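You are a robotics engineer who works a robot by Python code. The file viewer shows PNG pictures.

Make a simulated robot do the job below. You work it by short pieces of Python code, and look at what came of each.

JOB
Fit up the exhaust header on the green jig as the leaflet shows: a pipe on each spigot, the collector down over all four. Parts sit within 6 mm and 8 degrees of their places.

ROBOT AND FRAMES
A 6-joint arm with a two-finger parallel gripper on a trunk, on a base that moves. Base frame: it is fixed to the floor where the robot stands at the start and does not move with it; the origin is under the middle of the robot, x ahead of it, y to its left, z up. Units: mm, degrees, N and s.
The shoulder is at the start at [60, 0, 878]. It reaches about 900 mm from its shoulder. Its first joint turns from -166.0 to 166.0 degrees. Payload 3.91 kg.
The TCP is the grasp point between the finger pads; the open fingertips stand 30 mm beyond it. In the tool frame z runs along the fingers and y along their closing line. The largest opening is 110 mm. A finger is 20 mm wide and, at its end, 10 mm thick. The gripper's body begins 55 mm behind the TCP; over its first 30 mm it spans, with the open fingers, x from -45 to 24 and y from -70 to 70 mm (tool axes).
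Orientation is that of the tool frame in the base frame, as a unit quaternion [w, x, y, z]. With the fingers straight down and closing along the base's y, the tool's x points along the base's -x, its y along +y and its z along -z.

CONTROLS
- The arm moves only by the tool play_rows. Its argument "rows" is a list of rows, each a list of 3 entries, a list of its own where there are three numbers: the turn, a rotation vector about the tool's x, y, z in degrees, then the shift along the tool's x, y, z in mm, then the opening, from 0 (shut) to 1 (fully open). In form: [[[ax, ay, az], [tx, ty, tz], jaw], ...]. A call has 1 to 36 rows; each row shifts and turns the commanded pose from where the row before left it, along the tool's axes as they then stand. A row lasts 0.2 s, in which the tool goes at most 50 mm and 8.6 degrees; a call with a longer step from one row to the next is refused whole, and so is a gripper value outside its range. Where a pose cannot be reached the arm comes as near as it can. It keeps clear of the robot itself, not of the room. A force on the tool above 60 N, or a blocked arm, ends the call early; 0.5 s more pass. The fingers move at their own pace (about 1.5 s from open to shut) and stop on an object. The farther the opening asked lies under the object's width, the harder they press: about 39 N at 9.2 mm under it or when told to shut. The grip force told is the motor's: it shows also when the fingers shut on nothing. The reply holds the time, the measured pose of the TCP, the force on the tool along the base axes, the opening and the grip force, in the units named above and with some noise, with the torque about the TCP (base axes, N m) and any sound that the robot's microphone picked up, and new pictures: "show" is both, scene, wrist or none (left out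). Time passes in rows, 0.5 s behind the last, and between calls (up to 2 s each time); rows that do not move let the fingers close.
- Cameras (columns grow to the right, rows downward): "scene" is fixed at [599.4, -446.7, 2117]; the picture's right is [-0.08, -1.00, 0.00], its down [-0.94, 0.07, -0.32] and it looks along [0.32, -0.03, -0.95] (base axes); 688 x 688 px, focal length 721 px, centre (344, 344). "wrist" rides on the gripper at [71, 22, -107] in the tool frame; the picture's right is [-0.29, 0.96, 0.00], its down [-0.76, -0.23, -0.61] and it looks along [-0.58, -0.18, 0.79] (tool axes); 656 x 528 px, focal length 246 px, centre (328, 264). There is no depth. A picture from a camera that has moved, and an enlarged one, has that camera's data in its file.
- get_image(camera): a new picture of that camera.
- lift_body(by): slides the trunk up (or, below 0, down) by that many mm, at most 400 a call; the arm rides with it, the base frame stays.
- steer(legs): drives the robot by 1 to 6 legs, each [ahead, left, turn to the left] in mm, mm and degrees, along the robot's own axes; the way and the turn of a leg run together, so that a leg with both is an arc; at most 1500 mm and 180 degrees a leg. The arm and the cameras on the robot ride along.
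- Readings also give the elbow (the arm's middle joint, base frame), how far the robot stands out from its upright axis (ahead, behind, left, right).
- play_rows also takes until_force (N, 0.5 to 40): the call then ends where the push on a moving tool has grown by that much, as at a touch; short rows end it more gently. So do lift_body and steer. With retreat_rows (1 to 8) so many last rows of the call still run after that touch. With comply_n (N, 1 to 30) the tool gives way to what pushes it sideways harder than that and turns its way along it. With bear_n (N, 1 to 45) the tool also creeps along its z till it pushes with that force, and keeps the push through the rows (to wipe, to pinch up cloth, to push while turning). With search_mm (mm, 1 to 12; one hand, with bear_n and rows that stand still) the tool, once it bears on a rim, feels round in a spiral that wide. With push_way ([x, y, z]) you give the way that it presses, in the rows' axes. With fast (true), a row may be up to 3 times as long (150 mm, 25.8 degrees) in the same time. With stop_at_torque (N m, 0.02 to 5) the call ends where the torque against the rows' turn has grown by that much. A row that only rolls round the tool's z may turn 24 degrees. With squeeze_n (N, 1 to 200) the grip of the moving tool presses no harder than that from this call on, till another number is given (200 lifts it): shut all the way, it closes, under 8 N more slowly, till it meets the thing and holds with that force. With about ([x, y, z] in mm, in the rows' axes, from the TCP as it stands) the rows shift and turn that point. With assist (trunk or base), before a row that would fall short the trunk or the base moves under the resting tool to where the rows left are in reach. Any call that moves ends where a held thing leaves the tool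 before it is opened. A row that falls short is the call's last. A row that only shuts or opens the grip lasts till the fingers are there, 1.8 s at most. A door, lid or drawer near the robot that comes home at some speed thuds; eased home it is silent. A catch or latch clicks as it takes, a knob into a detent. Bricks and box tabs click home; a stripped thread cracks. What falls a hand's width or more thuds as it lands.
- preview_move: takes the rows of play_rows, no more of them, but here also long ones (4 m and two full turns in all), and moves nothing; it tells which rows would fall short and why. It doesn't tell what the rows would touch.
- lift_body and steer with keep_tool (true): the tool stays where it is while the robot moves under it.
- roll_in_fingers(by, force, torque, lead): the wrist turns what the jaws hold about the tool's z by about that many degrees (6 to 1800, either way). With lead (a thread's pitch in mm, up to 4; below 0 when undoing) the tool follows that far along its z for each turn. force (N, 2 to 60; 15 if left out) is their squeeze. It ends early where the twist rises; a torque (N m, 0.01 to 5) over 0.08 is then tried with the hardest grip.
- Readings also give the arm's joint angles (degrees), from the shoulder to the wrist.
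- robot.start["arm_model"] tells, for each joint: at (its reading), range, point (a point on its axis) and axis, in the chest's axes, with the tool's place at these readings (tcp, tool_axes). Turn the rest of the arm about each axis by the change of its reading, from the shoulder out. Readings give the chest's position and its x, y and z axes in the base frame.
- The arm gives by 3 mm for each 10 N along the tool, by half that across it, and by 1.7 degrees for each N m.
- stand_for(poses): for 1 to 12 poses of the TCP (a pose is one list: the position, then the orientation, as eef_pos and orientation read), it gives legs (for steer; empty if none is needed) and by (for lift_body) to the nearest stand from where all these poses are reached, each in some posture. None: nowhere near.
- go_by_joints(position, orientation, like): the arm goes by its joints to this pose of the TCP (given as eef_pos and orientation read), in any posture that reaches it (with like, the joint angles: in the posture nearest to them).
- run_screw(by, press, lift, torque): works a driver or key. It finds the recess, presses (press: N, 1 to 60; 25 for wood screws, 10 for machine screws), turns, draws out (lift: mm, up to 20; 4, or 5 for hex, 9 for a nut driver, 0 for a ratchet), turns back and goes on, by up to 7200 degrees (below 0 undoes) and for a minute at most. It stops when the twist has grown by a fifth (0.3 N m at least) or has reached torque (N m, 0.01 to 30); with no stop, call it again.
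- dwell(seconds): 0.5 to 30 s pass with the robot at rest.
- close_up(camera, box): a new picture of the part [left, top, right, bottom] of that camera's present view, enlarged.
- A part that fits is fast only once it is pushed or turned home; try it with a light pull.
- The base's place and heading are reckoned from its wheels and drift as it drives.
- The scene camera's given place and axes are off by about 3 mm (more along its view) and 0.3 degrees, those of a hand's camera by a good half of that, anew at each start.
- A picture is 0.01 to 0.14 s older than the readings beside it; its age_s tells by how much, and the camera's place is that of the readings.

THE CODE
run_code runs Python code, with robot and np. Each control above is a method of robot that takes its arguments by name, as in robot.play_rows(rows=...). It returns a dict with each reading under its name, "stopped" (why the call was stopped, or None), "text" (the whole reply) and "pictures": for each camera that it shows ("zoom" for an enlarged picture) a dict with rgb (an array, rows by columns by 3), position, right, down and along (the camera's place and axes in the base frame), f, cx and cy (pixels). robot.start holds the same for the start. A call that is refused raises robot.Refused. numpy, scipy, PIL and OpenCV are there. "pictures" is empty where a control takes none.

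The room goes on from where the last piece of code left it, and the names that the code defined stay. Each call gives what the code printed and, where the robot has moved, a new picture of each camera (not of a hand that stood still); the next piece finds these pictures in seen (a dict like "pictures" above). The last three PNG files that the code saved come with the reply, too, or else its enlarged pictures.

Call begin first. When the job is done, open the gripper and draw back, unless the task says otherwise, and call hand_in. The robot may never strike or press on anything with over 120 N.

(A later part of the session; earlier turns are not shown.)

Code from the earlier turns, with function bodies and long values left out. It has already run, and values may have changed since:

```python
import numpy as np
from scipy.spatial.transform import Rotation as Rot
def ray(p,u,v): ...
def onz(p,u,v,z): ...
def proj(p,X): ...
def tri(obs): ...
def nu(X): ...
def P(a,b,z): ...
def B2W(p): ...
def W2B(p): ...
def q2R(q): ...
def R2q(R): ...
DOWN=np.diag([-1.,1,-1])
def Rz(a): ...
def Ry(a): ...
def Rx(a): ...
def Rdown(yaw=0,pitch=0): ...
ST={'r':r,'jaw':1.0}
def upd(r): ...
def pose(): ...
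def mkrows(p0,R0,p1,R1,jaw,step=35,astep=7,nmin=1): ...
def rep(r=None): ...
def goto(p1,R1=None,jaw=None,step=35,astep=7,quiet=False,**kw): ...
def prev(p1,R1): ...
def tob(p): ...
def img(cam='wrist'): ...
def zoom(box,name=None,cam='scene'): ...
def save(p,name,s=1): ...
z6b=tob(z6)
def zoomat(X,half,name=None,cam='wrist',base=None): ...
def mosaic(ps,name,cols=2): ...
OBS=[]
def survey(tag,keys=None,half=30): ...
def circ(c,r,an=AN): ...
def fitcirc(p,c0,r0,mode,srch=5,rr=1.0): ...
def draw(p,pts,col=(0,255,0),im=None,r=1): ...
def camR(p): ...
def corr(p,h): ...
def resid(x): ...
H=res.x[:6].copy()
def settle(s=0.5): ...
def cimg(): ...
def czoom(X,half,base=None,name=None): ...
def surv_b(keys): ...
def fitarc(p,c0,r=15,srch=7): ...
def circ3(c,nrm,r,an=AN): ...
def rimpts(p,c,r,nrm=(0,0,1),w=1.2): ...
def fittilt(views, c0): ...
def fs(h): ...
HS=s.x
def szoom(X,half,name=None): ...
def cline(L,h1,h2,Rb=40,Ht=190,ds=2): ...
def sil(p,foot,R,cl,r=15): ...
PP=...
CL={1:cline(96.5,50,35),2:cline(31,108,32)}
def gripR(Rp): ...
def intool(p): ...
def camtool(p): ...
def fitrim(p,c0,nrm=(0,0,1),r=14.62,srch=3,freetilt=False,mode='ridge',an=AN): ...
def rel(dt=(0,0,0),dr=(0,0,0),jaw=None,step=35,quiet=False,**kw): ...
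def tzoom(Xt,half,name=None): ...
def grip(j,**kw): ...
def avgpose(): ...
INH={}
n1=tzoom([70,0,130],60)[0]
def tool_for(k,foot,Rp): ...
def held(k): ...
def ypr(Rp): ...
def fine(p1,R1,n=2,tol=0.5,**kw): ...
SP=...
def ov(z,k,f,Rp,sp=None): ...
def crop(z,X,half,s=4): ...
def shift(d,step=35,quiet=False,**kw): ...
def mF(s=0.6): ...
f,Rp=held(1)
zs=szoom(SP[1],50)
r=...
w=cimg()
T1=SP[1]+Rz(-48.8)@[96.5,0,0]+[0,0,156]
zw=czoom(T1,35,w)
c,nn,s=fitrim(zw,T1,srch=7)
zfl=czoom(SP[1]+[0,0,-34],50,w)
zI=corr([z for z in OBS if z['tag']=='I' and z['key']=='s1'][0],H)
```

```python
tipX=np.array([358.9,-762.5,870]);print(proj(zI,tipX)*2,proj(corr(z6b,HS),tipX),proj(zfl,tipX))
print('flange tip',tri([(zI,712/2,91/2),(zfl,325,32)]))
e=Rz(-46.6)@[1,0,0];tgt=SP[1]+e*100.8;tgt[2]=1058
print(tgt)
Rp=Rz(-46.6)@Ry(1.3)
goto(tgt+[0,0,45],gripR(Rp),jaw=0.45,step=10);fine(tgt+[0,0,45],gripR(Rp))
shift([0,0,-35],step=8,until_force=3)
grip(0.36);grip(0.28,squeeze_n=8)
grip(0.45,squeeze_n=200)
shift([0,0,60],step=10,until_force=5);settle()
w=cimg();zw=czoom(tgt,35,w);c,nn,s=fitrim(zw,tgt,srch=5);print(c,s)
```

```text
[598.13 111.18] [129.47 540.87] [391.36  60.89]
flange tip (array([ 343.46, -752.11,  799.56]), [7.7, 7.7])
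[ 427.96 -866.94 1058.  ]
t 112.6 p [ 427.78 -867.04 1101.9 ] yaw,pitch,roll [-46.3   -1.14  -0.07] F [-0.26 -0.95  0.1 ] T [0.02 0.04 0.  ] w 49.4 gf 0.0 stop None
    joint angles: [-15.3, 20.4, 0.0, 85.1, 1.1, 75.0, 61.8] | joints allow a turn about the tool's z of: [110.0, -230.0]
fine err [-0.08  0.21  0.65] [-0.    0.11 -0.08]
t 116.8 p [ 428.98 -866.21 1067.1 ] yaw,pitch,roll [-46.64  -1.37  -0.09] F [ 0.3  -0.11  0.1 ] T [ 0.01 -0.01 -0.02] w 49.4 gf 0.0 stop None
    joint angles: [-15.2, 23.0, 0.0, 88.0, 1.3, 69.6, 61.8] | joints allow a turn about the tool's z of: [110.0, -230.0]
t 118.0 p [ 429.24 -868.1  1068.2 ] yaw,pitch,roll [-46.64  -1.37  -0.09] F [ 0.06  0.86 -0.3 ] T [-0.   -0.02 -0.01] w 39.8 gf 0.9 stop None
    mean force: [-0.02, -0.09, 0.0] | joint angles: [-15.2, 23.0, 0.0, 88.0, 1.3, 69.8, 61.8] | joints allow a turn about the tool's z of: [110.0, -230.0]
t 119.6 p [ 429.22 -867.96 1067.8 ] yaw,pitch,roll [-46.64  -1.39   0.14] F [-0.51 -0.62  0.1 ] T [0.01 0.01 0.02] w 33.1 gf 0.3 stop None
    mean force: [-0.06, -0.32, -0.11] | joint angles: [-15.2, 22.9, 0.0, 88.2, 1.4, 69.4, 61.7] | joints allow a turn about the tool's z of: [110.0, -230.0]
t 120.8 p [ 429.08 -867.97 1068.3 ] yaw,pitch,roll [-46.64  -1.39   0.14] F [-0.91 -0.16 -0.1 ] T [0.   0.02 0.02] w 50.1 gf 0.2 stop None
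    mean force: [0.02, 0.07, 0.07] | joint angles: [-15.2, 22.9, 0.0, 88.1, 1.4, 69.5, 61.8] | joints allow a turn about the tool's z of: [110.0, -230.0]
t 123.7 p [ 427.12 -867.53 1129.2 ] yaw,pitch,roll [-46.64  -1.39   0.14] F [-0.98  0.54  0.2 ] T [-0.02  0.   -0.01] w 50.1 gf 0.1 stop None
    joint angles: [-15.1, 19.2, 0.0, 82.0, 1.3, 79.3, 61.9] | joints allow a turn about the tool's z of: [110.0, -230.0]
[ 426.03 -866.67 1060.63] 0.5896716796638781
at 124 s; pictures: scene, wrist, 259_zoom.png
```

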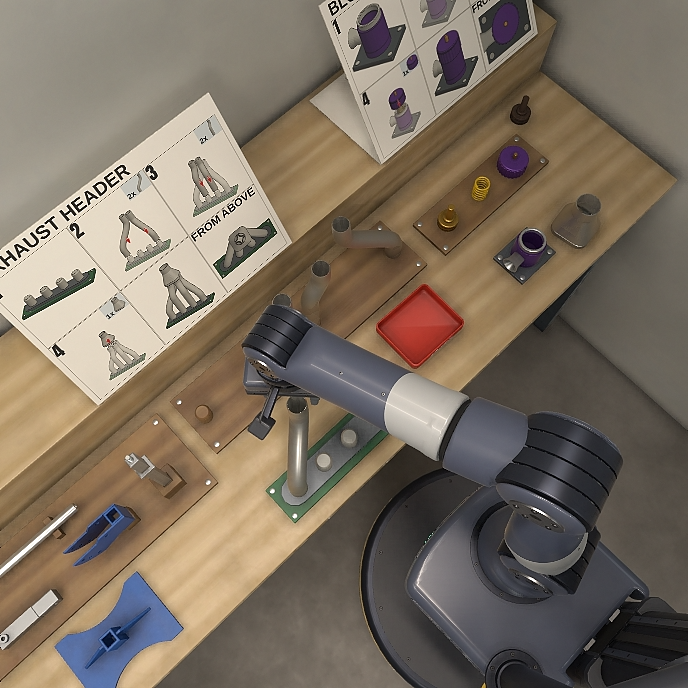

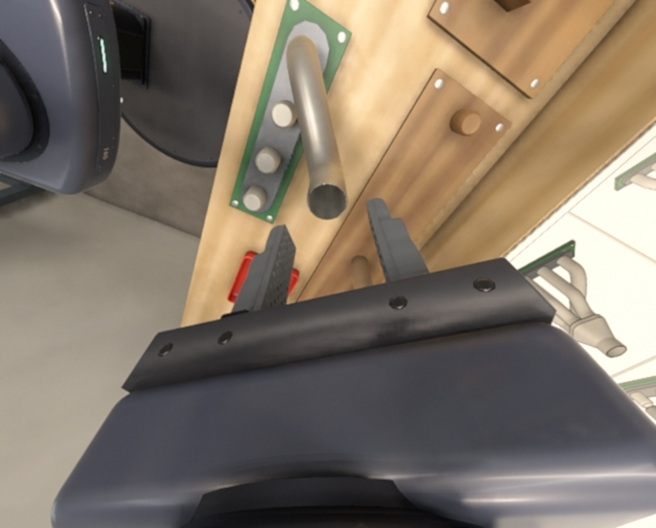

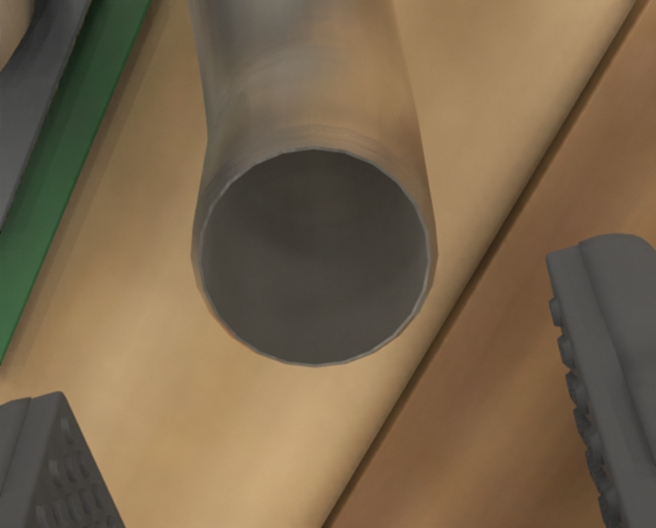

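```python
print('flange tip',tri([(zI,598/2,97/2),(zfl,397,48),(corr(z6b,HS),127,546)]))
PP[4]=(np.array([566.3,-1229.0,860.7]),Rz(68.8)@Ry(2.85))
foot,Rp=PP[4];top=foot+Rp@[96.5,0,190];print(top)
goto([480,-1000,1160],Rdown(10),jaw=0.5)
tg=(top+Rp@[-4,0,45],gripR(Rp))
goto(top+Rp@[-4,0,75],gripR(Rp));goto(*tg,step=10,until_force=4);fine(*tg)
def stop(X,z=None,srch=5):
    zs=szoom(X,40);c,rad,s=fitcirc(zs,np.asarray(X,float),14.62,'ridge',srch=srch,rr=0.0);return c,rad,s,zs
c,rad,s,zs=stop([427,-867,1058]);print('top1',c,rad,s)
zt,zw=tzoom([-4,0,45],30)
def fitz(zt,c0,**kw):
    c,nn,s=fitrim(zt,c0,**kw);d=c-zt['position'];return zt['position']+d*(c0[2]-zt['position'][2])/d[2],c,s
p,R=avgpose();c0=R.T@(top-p);print(c0,fitz(zt,c0))
mosaic([zs,zt],'a.png')
```

```text
flange tip (array([ 358.65, -760.49,  866.81]), [0.3, 0.4, 0.1])
[  604.57 -1130.33  1045.67]
t 126.6 p [  480.99 -1000.01  1159.1 ] yaw,pitch,roll [9.99 0.15 0.06] F [-0.27 -0.17  0.6 ] T [ 0.02 -0.01  0.01] w 55.0 gf 0.0 stop None
    joint angles: [2.4, 23.5, 0.0, 71.0, 0.0, 85.3, -12.1] | joints allow a turn about the tool's z of: [180.0, -160.0]
t 129.5 p [  603.23 -1130.43  1120.3 ] yaw,pitch,roll [68.69 -2.91  0.3 ] F [ 0.39 -0.32  0.3 ] T [-0.02 -0.01 -0.01] w 55.0 gf 0.1 stop None
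    joint angles: [13.7, 49.0, 0.0, 37.6, -2.9, 94.0, -82.3] | joints allow a turn about the tool's z of: [250.0, -90.0]
t 131.2 p [  604.85 -1130.98  1090.7 ] yaw,pitch,roll [68.77 -3.12  0.  ] F [-0.15  0.13 -0.3 ] T [-0.    0.03 -0.01] w 55.0 gf 0.0 stop None
    joint angles: [13.7, 49.5, 0.0, 41.8, -3.1, 89.0, -82.0] | joints allow a turn about the tool's z of: [250.0, -90.0]
fine err [-0.08 -0.11 -0.1 ] [ 0.02 -0.16 -0.15]
top1 [ 426.27 -868.17 1058.  ] 14.61290528833235 0.9999927485202468
[-4.07  0.08 44.9 ] (array([-4.43,  0.97, 44.9 ]), array([-4.55,  0.93, 45.14]), np.float64(0.8260964549968515))
at 134 s; pictures: scene, wrist, a.png
```

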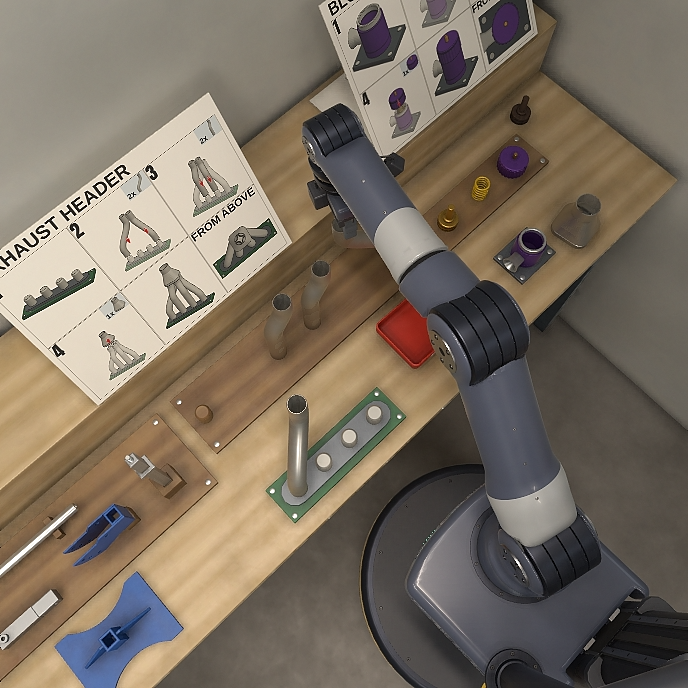

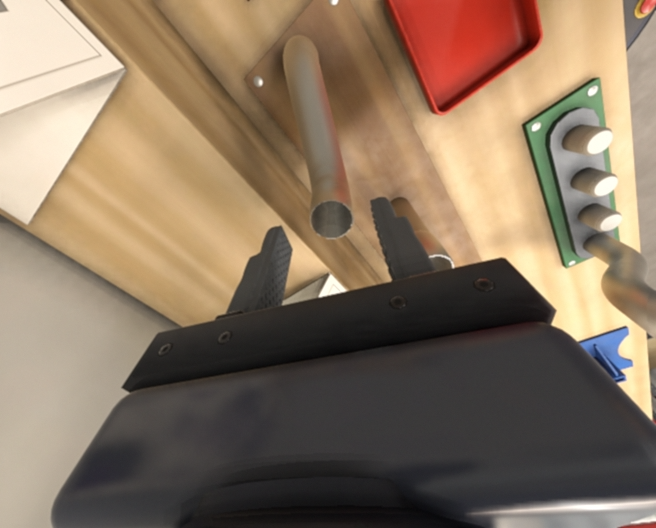

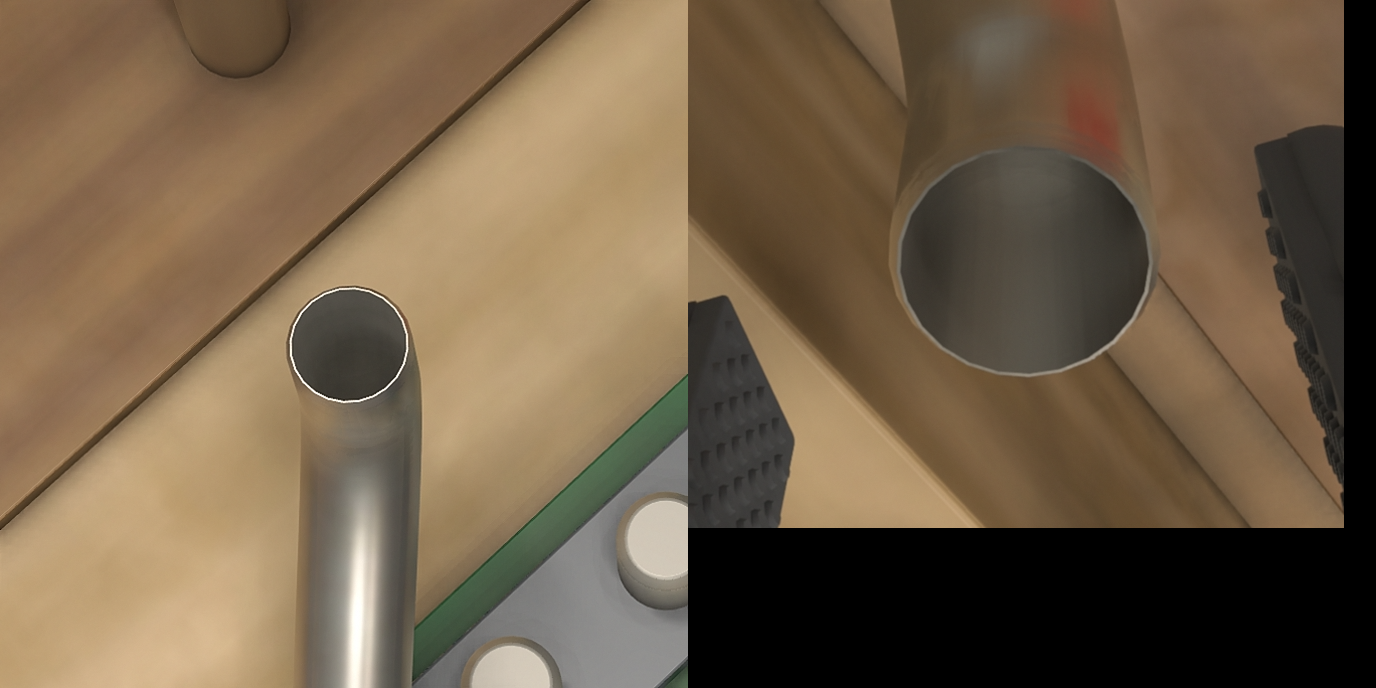

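```python
rel([0,0.8,55],step=12,until_force=4);settle()
pre=tzoom([-4,0,-10],40)[0]
grip(0.33);grip(0.0,squeeze_n=200)
post=tzoom([-4,0,-10],40)[0]
settle();pg,Rg=avgpose();print(pg)
INH[4]=(Rg.T@(PP[4][0]-pg),Rg.T@PP[4][1]);print(INH[4][0],np.degrees(Rot.from_matrix(INH[4][1]@DOWN).as_rotvec()))
r=rel([0,0,-15],step=3,until_force=8)
if not r['stopped']: rel([0,0,-50],step=5,until_force=8)
print(mF())
n4=tzoom([80,0,130],70)[0]
mosaic([pre,post,dict(rgb=draw(n4,sil(n4,*INH[4],CL[4],16)[::2])),dict(rgb=draw(n1,sil(n1,*INH[1],CL[1],16)[::2]))],'a.png')
```

```text
t 136.5 p [  603.21 -1136.62  1036.9 ] yaw,pitch,roll [68.68 -2.73 -0.14] F [ 0.5  -0.02  0.6 ] T [-0.03  0.04 -0.01] w 55.0 gf 0.0 stop None
    joint angles: [14.3, 51.2, 0.0, 48.0, -2.8, 80.9, -82.2] | joints allow a turn about the tool's z of: [250.0, -90.0]
t 138.4 p [  602.91 -1136.51  1037.3 ] yaw,pitch,roll [68.68 -2.8  -0.05] F [ 0.18 -1.05 -0.3 ] T [-0.03 -0.    0.02] w 35.6 gf 0.1 stop None
    mean force: [-0.01, 0.03, -0.07] | joint angles: [14.3, 51.2, 0.0, 48.0, -2.8, 81.0, -82.2] | joints allow a turn about the tool's z of: [250.0, -90.0]
t 140.0 p [  601.42 -1135.8   1037.4 ] yaw,pitch,roll [68.52 -2.84  0.2 ] F [-0.68 -0.99 -0.9 ] T [ 0.04  0.1  -0.05] w 31.6 gf 39.2 stop None
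    mean force: [-0.17, -0.28, 0.08] | joint angles: [14.3, 51.3, 0.0, 47.8, -2.8, 81.4, -82.1] | joints allow a turn about the tool's z of: [250.0, -90.0]
[  601.16 -1135.52  1037.78]
[ 90.95  -2.3  181.73] [ 0.2   0.04 -0.23]
t 142.1 p [  602.59 -1133.27  1049.3 ] yaw,pitch,roll [68.52 -2.86  0.04] F [-2.27 -0.72 -2.9 ] T [-0.    0.17 -0.09] w 31.6 gf 38.3 stop None
    joint angles: [14.2, 50.8, 0.0, 46.5, -2.9, 83.1, -82.1] | joints allow a turn about the tool's z of: [250.0, -90.0]
t 144.7 p [  605.   -1132.53  1100.9 ] yaw,pitch,roll [68.68 -2.86  0.04] F [ 0.37 -0.18 -2.6 ] T [ 0.1  -0.04 -0.02] w 31.6 gf 39.6 stop None
    joint angles: [14.0, 49.5, 0.0, 40.0, -2.9, 90.9, -82.4] | joints allow a turn about the tool's z of: [250.0, -90.0]
[ 0.4   0.41 -2.53]
at 145 s; pictures: scene, wrist, a.png
```

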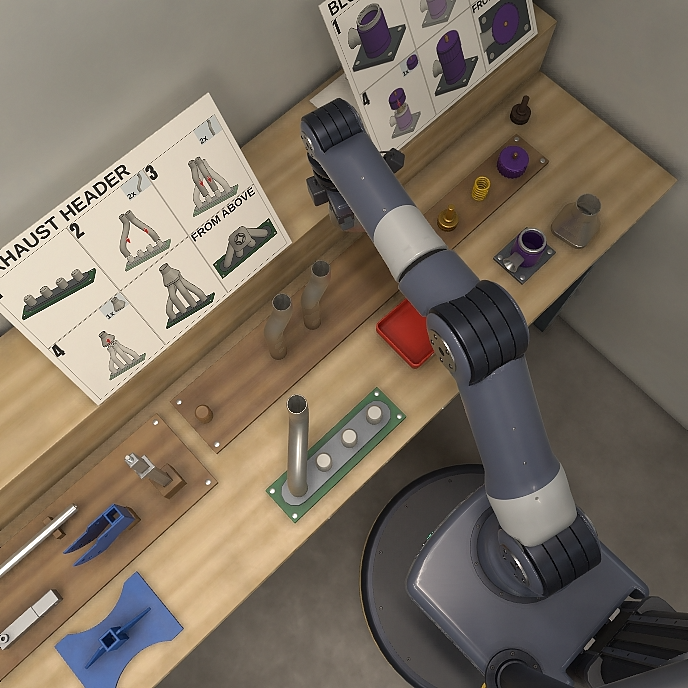

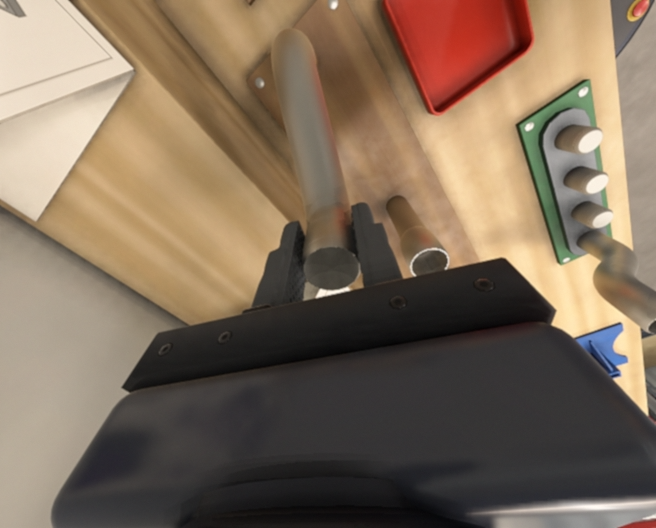

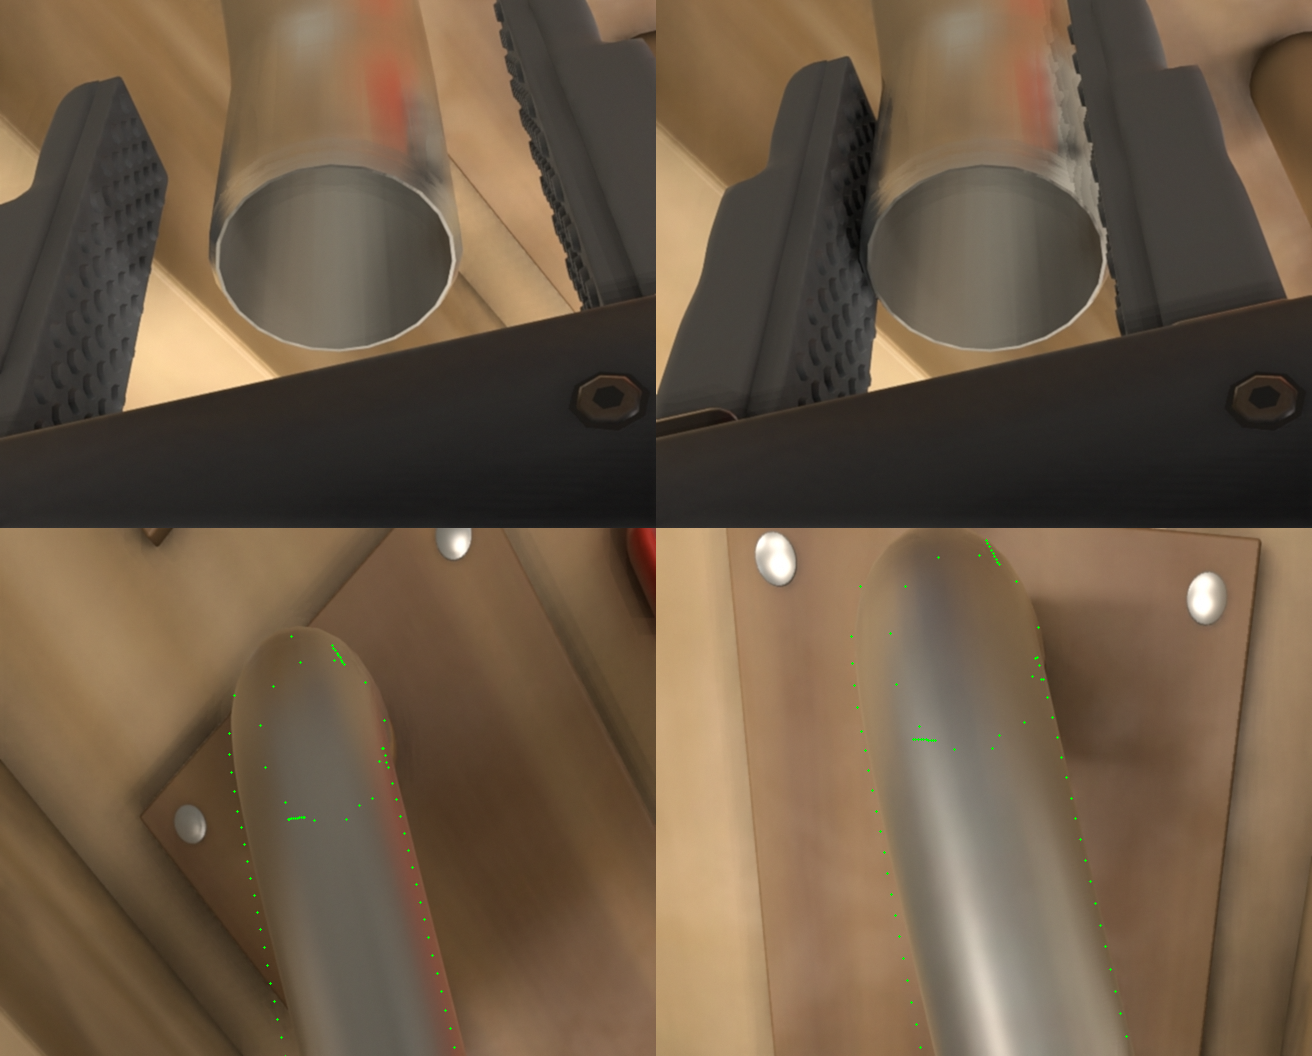

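```python
INH[4]=(np.array([90.9,-1.3,181.7]),INH[4][1])
goto(*tool_for(4,[530,-1220,950],Rz(66)),step=15)
goto(*tool_for(4,[400,-1080,960],Rz(50)),step=20,astep=3)
goto(*tool_for(4,SP[4]+[0,-15,45],Rz(45)),step=15,astep=3)
tg=tool_for(4,SP[4]+[0,0,8],Rz(45));goto(*tg,step=8,until_force=4);fine(*tg)
def localerr(ks):
    """true spigot minus where the wrist picture's own pose puts it"""
    w=cimg();es=[];zz=[]
    for k in ks:
        z=czoom(SP[k],28,w);c,rad,s=fitcirc(z,SP[k],11.4,'edge',srch=4,rr=0.5);print('spigot',k,c-SP[k],round(rad,2),round(s,2))
        es.append(SP[k]-c);zz.append(dict(rgb=draw(z,circ(c,rad)[::4])))
    return w,np.mean(es,0),zz
w,e,zz=localerr([2,3])
p,R=camtool(w);f=p+R@INH[4][0]+e;Rp=R@INH[4][1];print('foot',f,f-SP[4],ypr(Rp))
zs=szoom(SP[4],50);zw=czoom(SP[4],45)
mosaic([ov(zs,4,f,Rp,SP[4]),ov(zw,4,f-e,Rp,SP[4]-e)]+zz,'a.png')
```

```text
t 146.6 p [  566.02 -1137.06  1130.7 ] yaw,pitch,roll [65.82 -0.37  0.29] F [ 0.04 -0.42 -2.7 ] T [ 0.09 -0.05  0.04] w 31.6 gf 38.6 stop None
    joint angles: [16.4, 41.8, 0.0, 48.1, -0.2, 90.4, -81.8] | joints allow a turn about the tool's z of: [250.0, -90.0]
t 148.9 p [  459.21 -1011.    1143.7 ] yaw,pitch,roll [49.56  0.48  0.33] F [-0.27 -0.81 -2.7 ] T [ 0.06 -0.06 -0.06] w 31.6 gf 39.1 stop None
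    joint angles: [4.3, 20.5, 0.0, 77.6, 0.6, 81.9, -53.6] | joints allow a turn about the tool's z of: [220.0, -110.0]
t 151.2 p [ 420.45 -923.2  1131.3 ] yaw,pitch,roll [45.19 -0.25  0.07] F [-0.13 -0.15 -2.9 ] T [ 0.06 -0.08  0.01] w 31.6 gf 38.7 stop None
    joint angles: [-8.3, 15.9, 0.0, 85.7, 0.0, 78.6, -36.5] | joints allow a turn about the tool's z of: [200.0, -130.0]
t 153.3 p [ 422.5  -908.85 1092.5 ] yaw,pitch,roll [44.7  -0.09  0.08] F [ 0.25  0.31 -2.8 ] T [ 0.03 -0.05 -0.03] w 31.6 gf 38.8 stop None
    joint angles: [-10.3, 18.5, 0.0, 89.3, 0.1, 72.3, -34.1] | joints allow a turn about the tool's z of: [200.0, -130.0]
fine err [ 1.33 -0.13  1.05] [ 0.15  0.41 -0.02]
spigot 2 [-0.27  1.25  0.  ] 11.27 0.98
spigot 3 [-0.21  1.4   0.  ] 11.29 0.95
foot [ 357.83 -974.23  913.28] [-0.07 -0.93  9.28] [45.03  0.22  0.43]
at 156 s; pictures: scene, wrist, a.png
```

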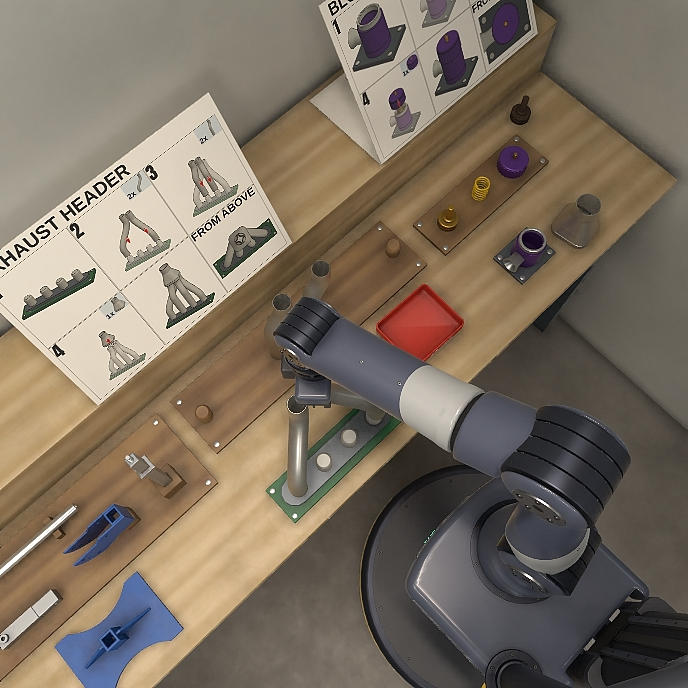

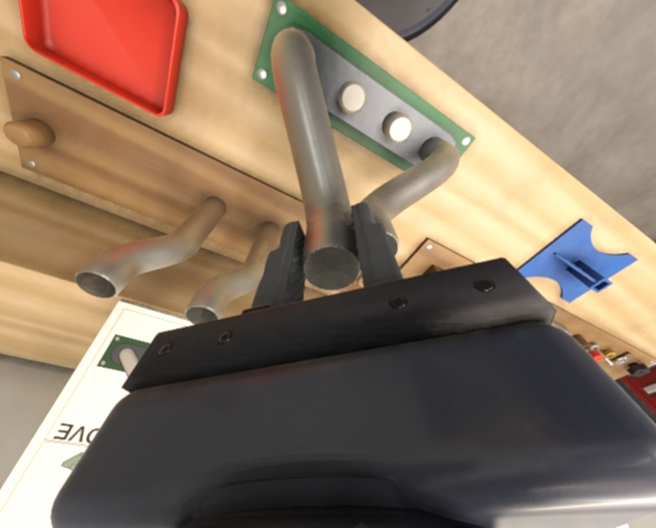

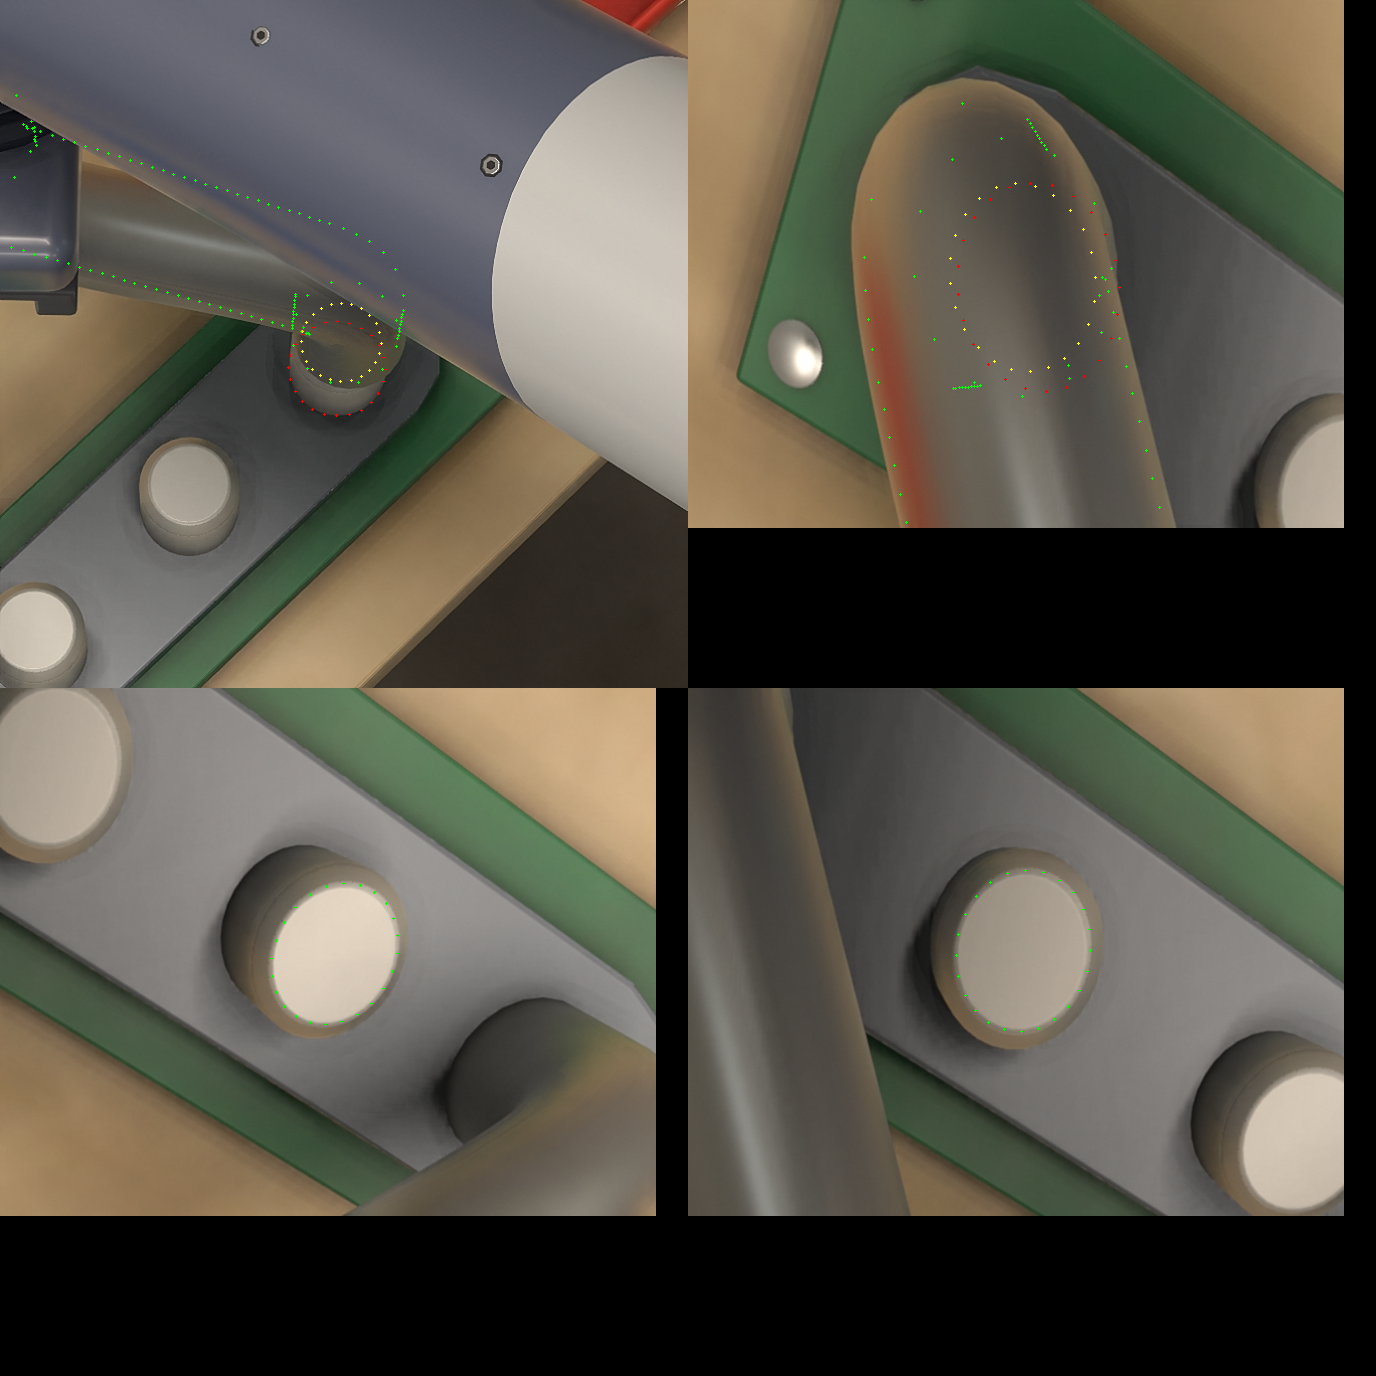

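```python
def seat(k,zstop=872):
    f=held(k)[0]
    r=shift([0,0,-(f[2]-890)],step=2,until_force=3,quiet=True);print(r['stopped'],mF(),held(k)[0])
    if r['stopped']: return
    f=held(k)[0]
    r=shift([0,0,-(f[2]-zstop)],step=2,until_force=3,quiet=True);print(r['stopped'],mF(),held(k)[0])
    for i in range(8):
        r=shift([0,0,-1.0],step=0.5,quiet=True,until_force=5);F=mF();print(F,W2B(ST['r']['ft_torque']),held(k)[0],r['stopped'] is not None)
        if F[2]>1.0: break
shift([0,0.9,0],quiet=True)
seat(4)
zs=szoom(SP[4]+[20,30,0],70);w=cimg();zw=czoom([420,-885,1040],50,w)
mosaic([zs,zw],'a.png')
```

```text
stopped in row 9: the force on the tool changed by as much as was asked; the commanded pose now lies on the row's line, as far along as the tool got [-0.15  0.3  -2.54] [ 358.83 -971.48  900.2 ]
at 159 s; pictures: scene, wrist, a.png
```

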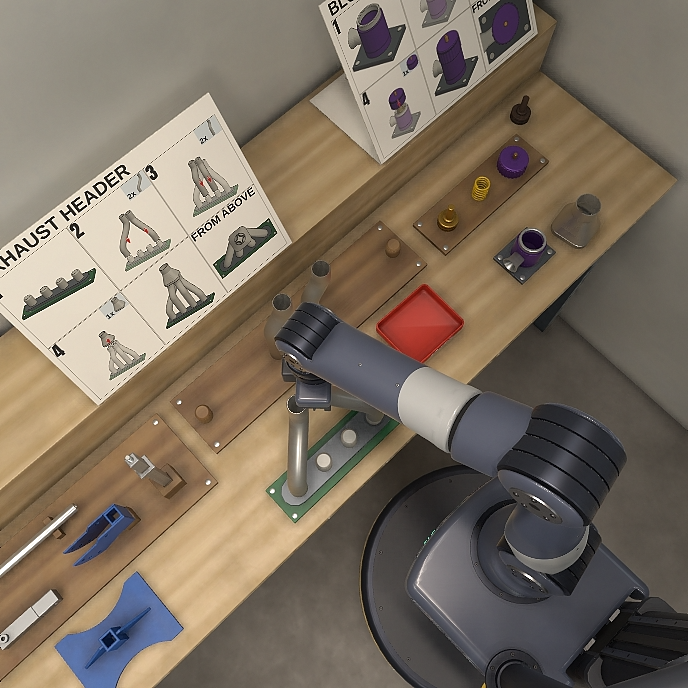

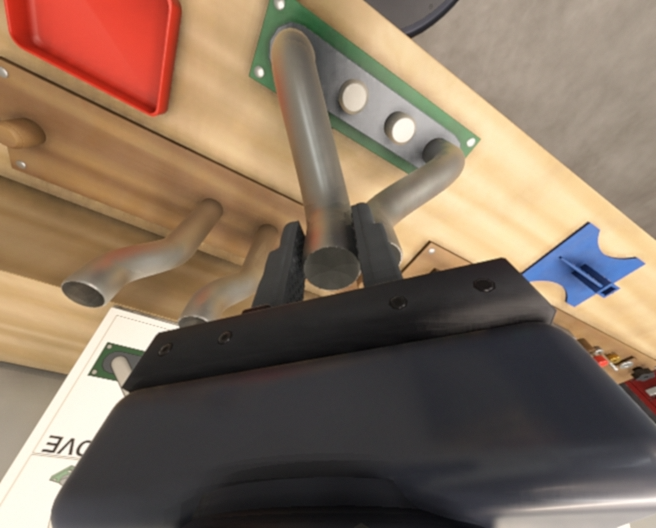

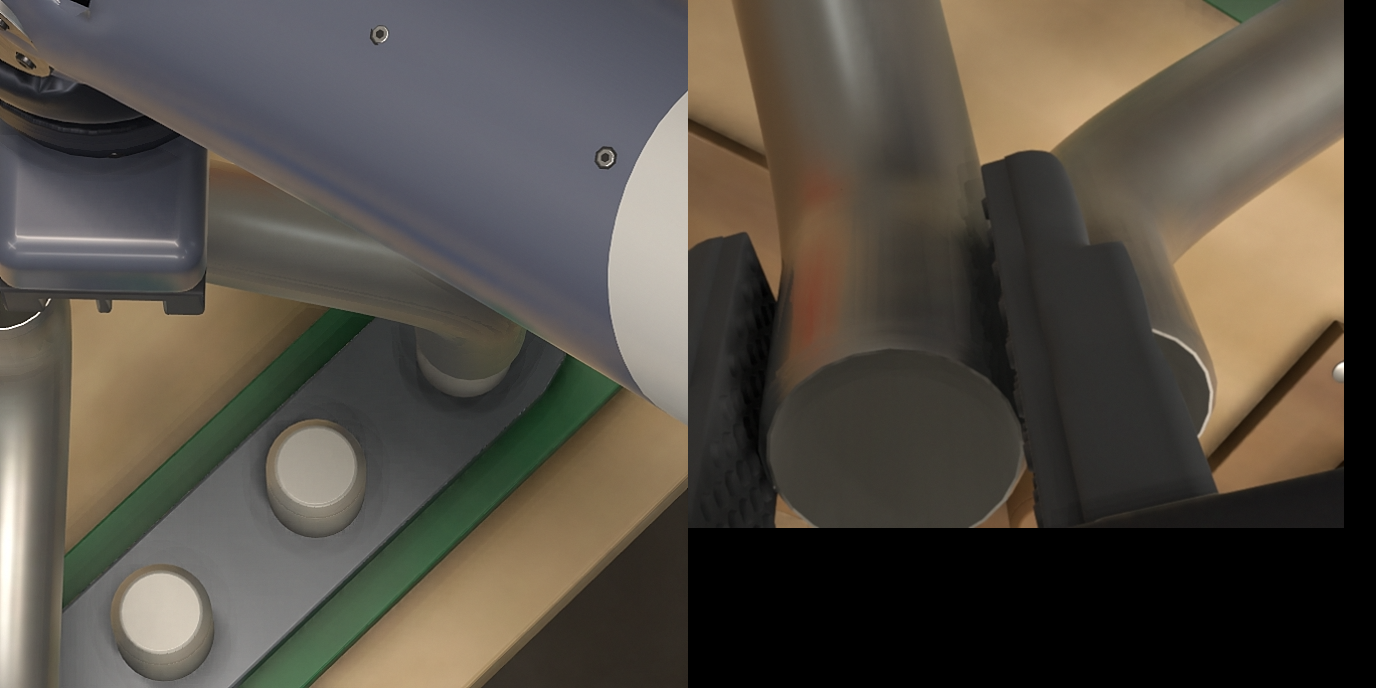

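```python
w,e,zz=localerr([2,3])
p,R=camtool(w);f=p+R@INH[4][0]+e;Rp=R@INH[4][1];print('foot',f,f-SP[4],ypr(Rp))
n4b=tzoom([80,0,130],70)[0]
zs=szoom(SP[4],50)
q=crop(zs,SP[4]+[0,0,-10],28,3)
im=draw(q,circ(f,16)[::2],r=2);draw(q,circ(SP[4]+[0,0,-35],14.1)[::2],(255,0,0),im,2)
mosaic([dict(rgb=draw(n4b,sil(n4b,*INH[4],CL[4],16)[::2])),dict(rgb=im)],'a.png')
```

```text
spigot 2 [0.08 1.87 0.  ] 11.27 0.98
spigot 3 [0.03 2.06 0.  ] 11.29 0.95
foot [ 358.58 -973.39  900.26] [ 0.68 -0.09 -3.74] [45.02  0.01  0.18]
at 159 s; pictures: a.png
```

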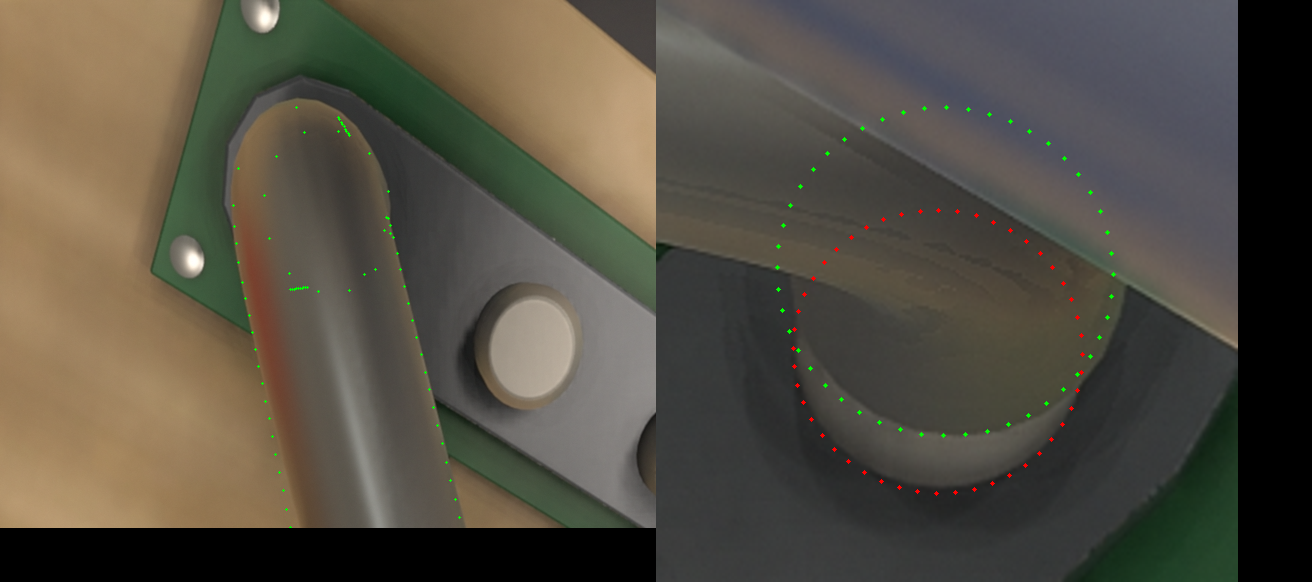

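```python
shift([0,0.8,0],quiet=True)
seat(4)
zs=szoom(SP[4]+[20,30,0],70);w=cimg();zw=czoom([420,-885,1040],50,w)
mosaic([zs,zw],'a.png')
```

```text
None [ 1.53 -0.01 -2.5 ] [ 358.46 -971.53  888.79]
None [ 0.98 -0.24 -2.11] [ 357.8  -971.37  871.2 ]
[ 1.36 -0.41 -2.42] [-0.05 -0.31  0.13] [ 357.93 -971.21  870.7 ] False
[ 1.76 -0.15 -2.24] [ 0.05 -0.34  0.1 ] [ 357.78 -971.86  870.14] False
[ 1.72  0.75 -0.06] [-0.01 -0.21  0.06] [ 357.2  -970.97  870.64] False
[2.03 2.36 3.58] [-0.03 -0.15  0.03] [ 357.29 -970.98  870.64] False
at 169 s; pictures: scene, wrist, a.png
```

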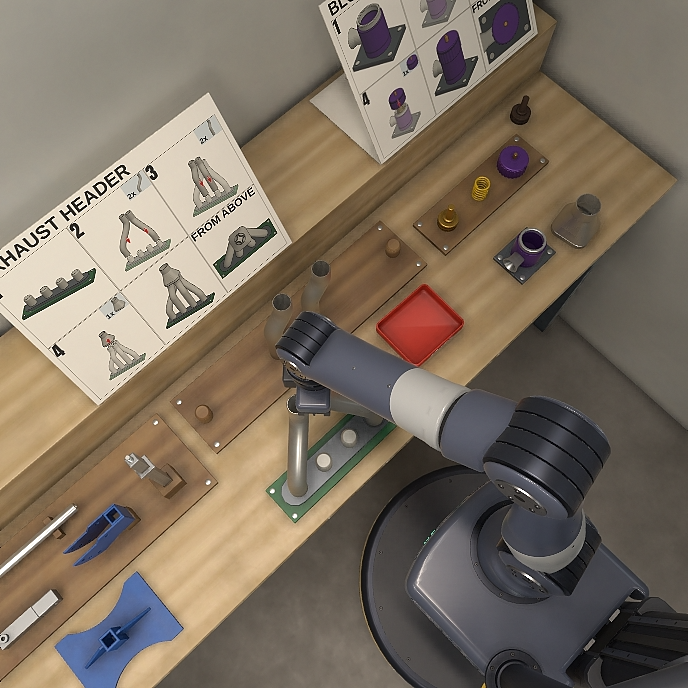

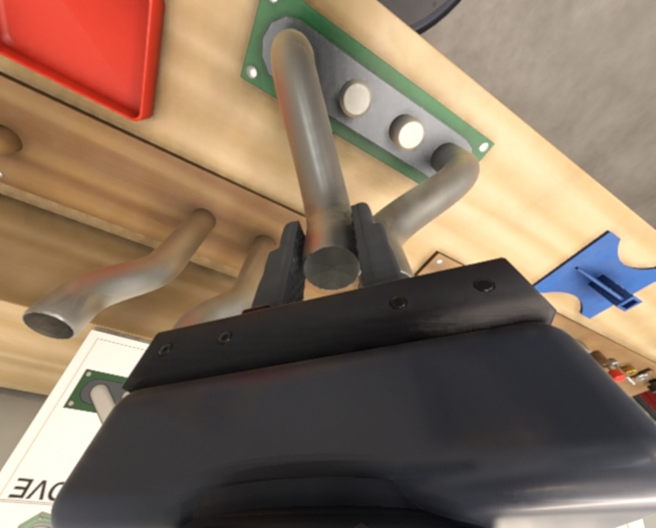

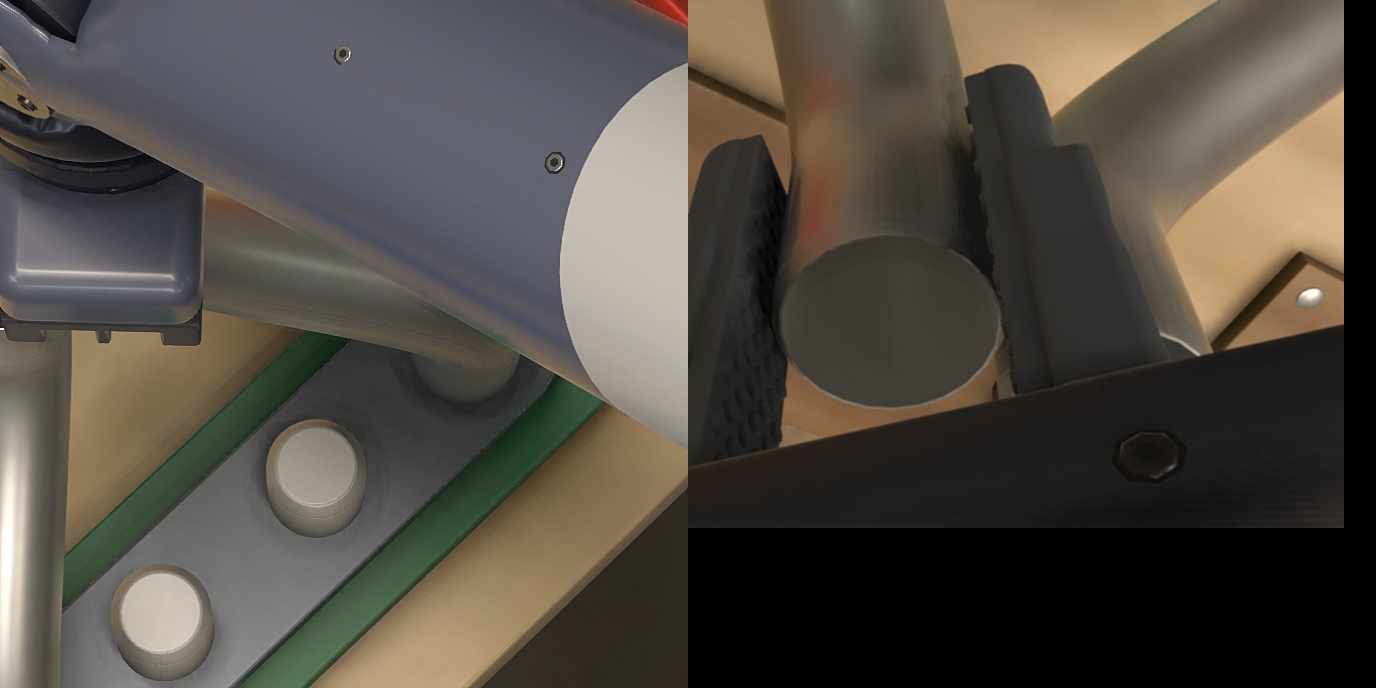

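```python
shift([0,0,1.0],quiet=True)
grip(0.33);grip(0.38)
shift([0,0,75],step=8,until_force=5)
goto([520,-1060,1150],Rdown(-20),jaw=0.5);settle()
for k,X in ((1,[426.3,-868.2,1058]),(4,[429,-903,1058])):
    c,rad,s,zs=stop(X);print('top',k,c,rad,s,'L',np.linalg.norm((c-SP[k])[:2]))
save(zs,'a.png')
```

```text
t 171.3 p [ 422.65 -907.42 1051.6 ] yaw,pitch,roll [44.54 -0.2   0.64] F [ 1.2  -0.59  0.3 ] T [-0.01 -0.01 -0.01] w 36.8 gf 0.1 stop None
    mean force: [0.13, 0.13, -0.38] | joint angles: [-10.2, 21.9, 0.0, 92.7, 0.4, 65.9, -34.0] | joints allow a turn about the tool's z of: [200.0, -130.0]
t 172.7 p [ 423.43 -906.77 1051.7 ] yaw,pitch,roll [44.54 -0.2   0.64] F [-0.46  0.38  0.  ] T [ 0.01  0.01 -0.02] w 41.3 gf 0.1 stop None
    mean force: [-0.2, 0.06, 0.21] | joint angles: [-10.3, 21.9, 0.0, 92.5, 0.3, 65.9, -33.9] | joints allow a turn about the tool's z of: [200.0, -130.0]
t 176.1 p [ 423.54 -907.11 1126.  ] yaw,pitch,roll [44.54 -0.2   0.64] F [-0.44  0.88 -0.1 ] T [-0.01  0.03 -0.03] w 41.3 gf 0.1 stop None
    joint angles: [-10.3, 17.2, 0.0, 84.9, 0.3, 78.2, -33.8] | joints allow a turn about the tool's z of: [200.0, -130.0]
t 178.6 p [  520.23 -1061.33  1149.4 ] yaw,pitch,roll [-19.85   0.09  -0.13] F [-0.35  0.68  0.  ] T [-0.05  0.    0.05] w 54.5 gf 0.0 stop None
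    joint angles: [9.4, 30.8, 0.0, 62.2, -0.2, 86.9, 10.9] | joints allow a turn about the tool's z of: [160.0, -180.0]
top 1 [ 426.24 -868.17 1058.  ] 14.63899014713284 0.9999966225094076 L 100.53580258408897
top 4 [ 429.   -901.64 1058.  ] 14.6257959574539 0.9999931834449108 L 100.94861432419405
at 179 s; pictures: scene, wrist, a.png
```

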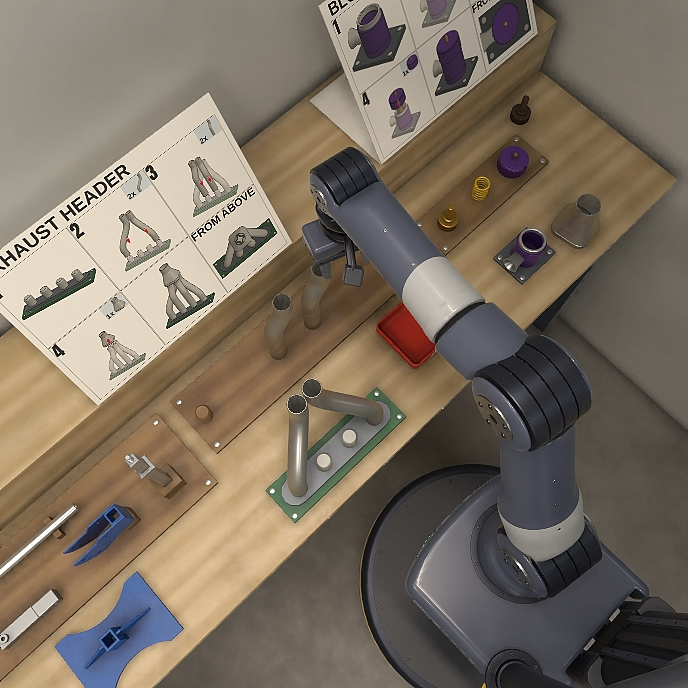

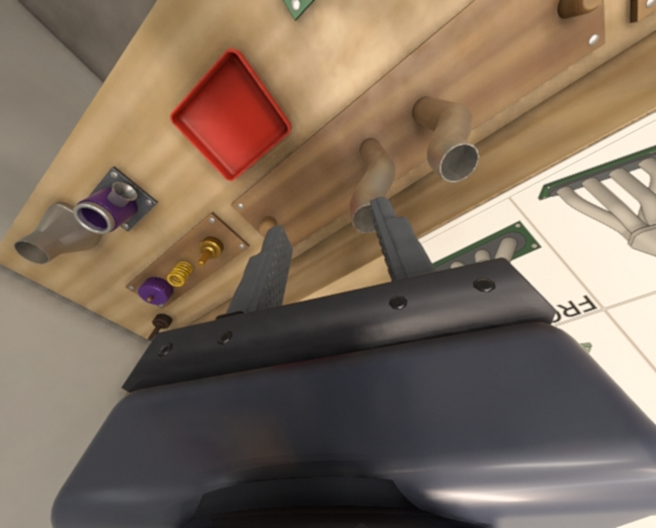

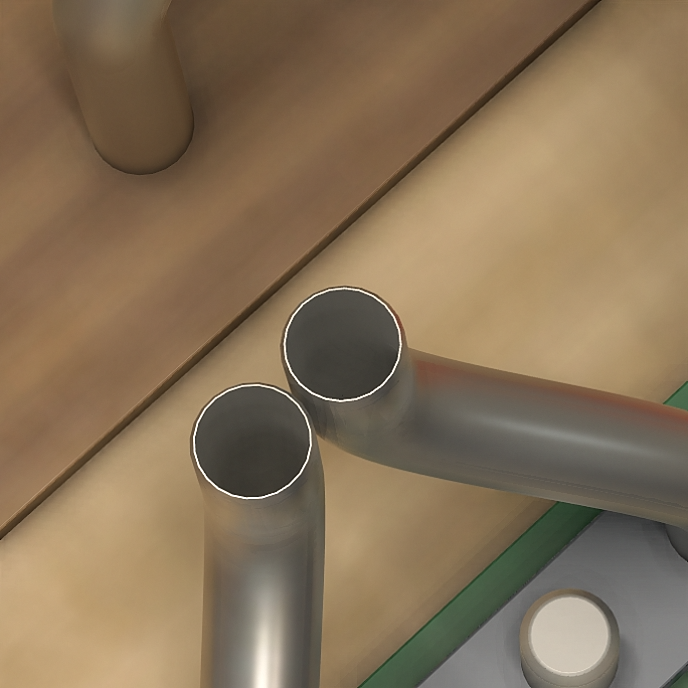

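```python
PP[2]=(np.array([568.0,-934.2,860.2]),Rz(-90.5));PP[3]=(np.array([567.4,-1019.1,860.2]),Rz(-90.4))
def pick_inner(k,yaw,off,depth):
    foot,Rp=PP[k];top=foot+Rp@[30.9,0,190];R1=Rdown(yaw);print(top)
    tg=(top+R1@[off,0,-45],R1)
    goto(top+R1@[off,0,-85],R1,jaw=0.5);goto(*tg,step=10,until_force=4);fine(*tg)
    zt,zw=tzoom([-off,0,45],30)
    p,R=avgpose();c0=R.T@(top-p);c,_,s=fitz(zt,c0);print(c0,c,s)
    r=rel([c[0]+off,c[1],c0[2]+depth],step=12,until_force=4);settle()
    return tzoom([-off,0,-depth],40)[0]
pre=pick_inner(2,-90.5,3,2);save(pre,'a.png')
```

```text
[ 567.73 -965.1  1050.2 ]
t 181.9 p [ 567.53 -959.97 1134.7 ] yaw,pitch,roll [-90.38   0.15  -0.05] F [ 0.53 -0.3   0.  ] T [ 0.02  0.01 -0.01] w 54.5 gf 0.1 stop None
    joint angles: [-2.1, 38.2, 0.0, 53.2, -0.2, 88.6, 92.9] | joints allow a turn about the tool's z of: [80.0, -260.0]
t 184.2 p [ 568.46 -962.15 1097.  ] yaw,pitch,roll [-90.38  -0.1    0.21] F [-0.27 -0.17  0.8 ] T [-0.02  0.   -0.03] w 54.5 gf 0.0 stop None
    joint angles: [-1.7, 39.2, 0.0, 58.3, 0.1, 82.3, 92.4] | joints allow a turn about the tool's z of: [80.0, -260.0]
fine err [-0.12 -0.31 -1.06] [ 0.09 -0.04  0.24]
[-2.76  0.08 43.94] [-2.37  1.1  43.94] 0.6713388934942334
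t 189.1 p [ 568.11 -960.83 1047.5 ] yaw,pitch,roll [-90.23  -0.1   -0.05] F [ 0.36 -0.04 -0.3 ] T [-0.02  0.    0.  ] w 54.5 gf 0.0 stop None
    joint angles: [-1.9, 41.6, 0.0, 63.0, 0.1, 75.2, 92.6] | joints allow a turn about the tool's z of: [80.0, -260.0]
at 190 s; pictures: scene, wrist, a.png
```

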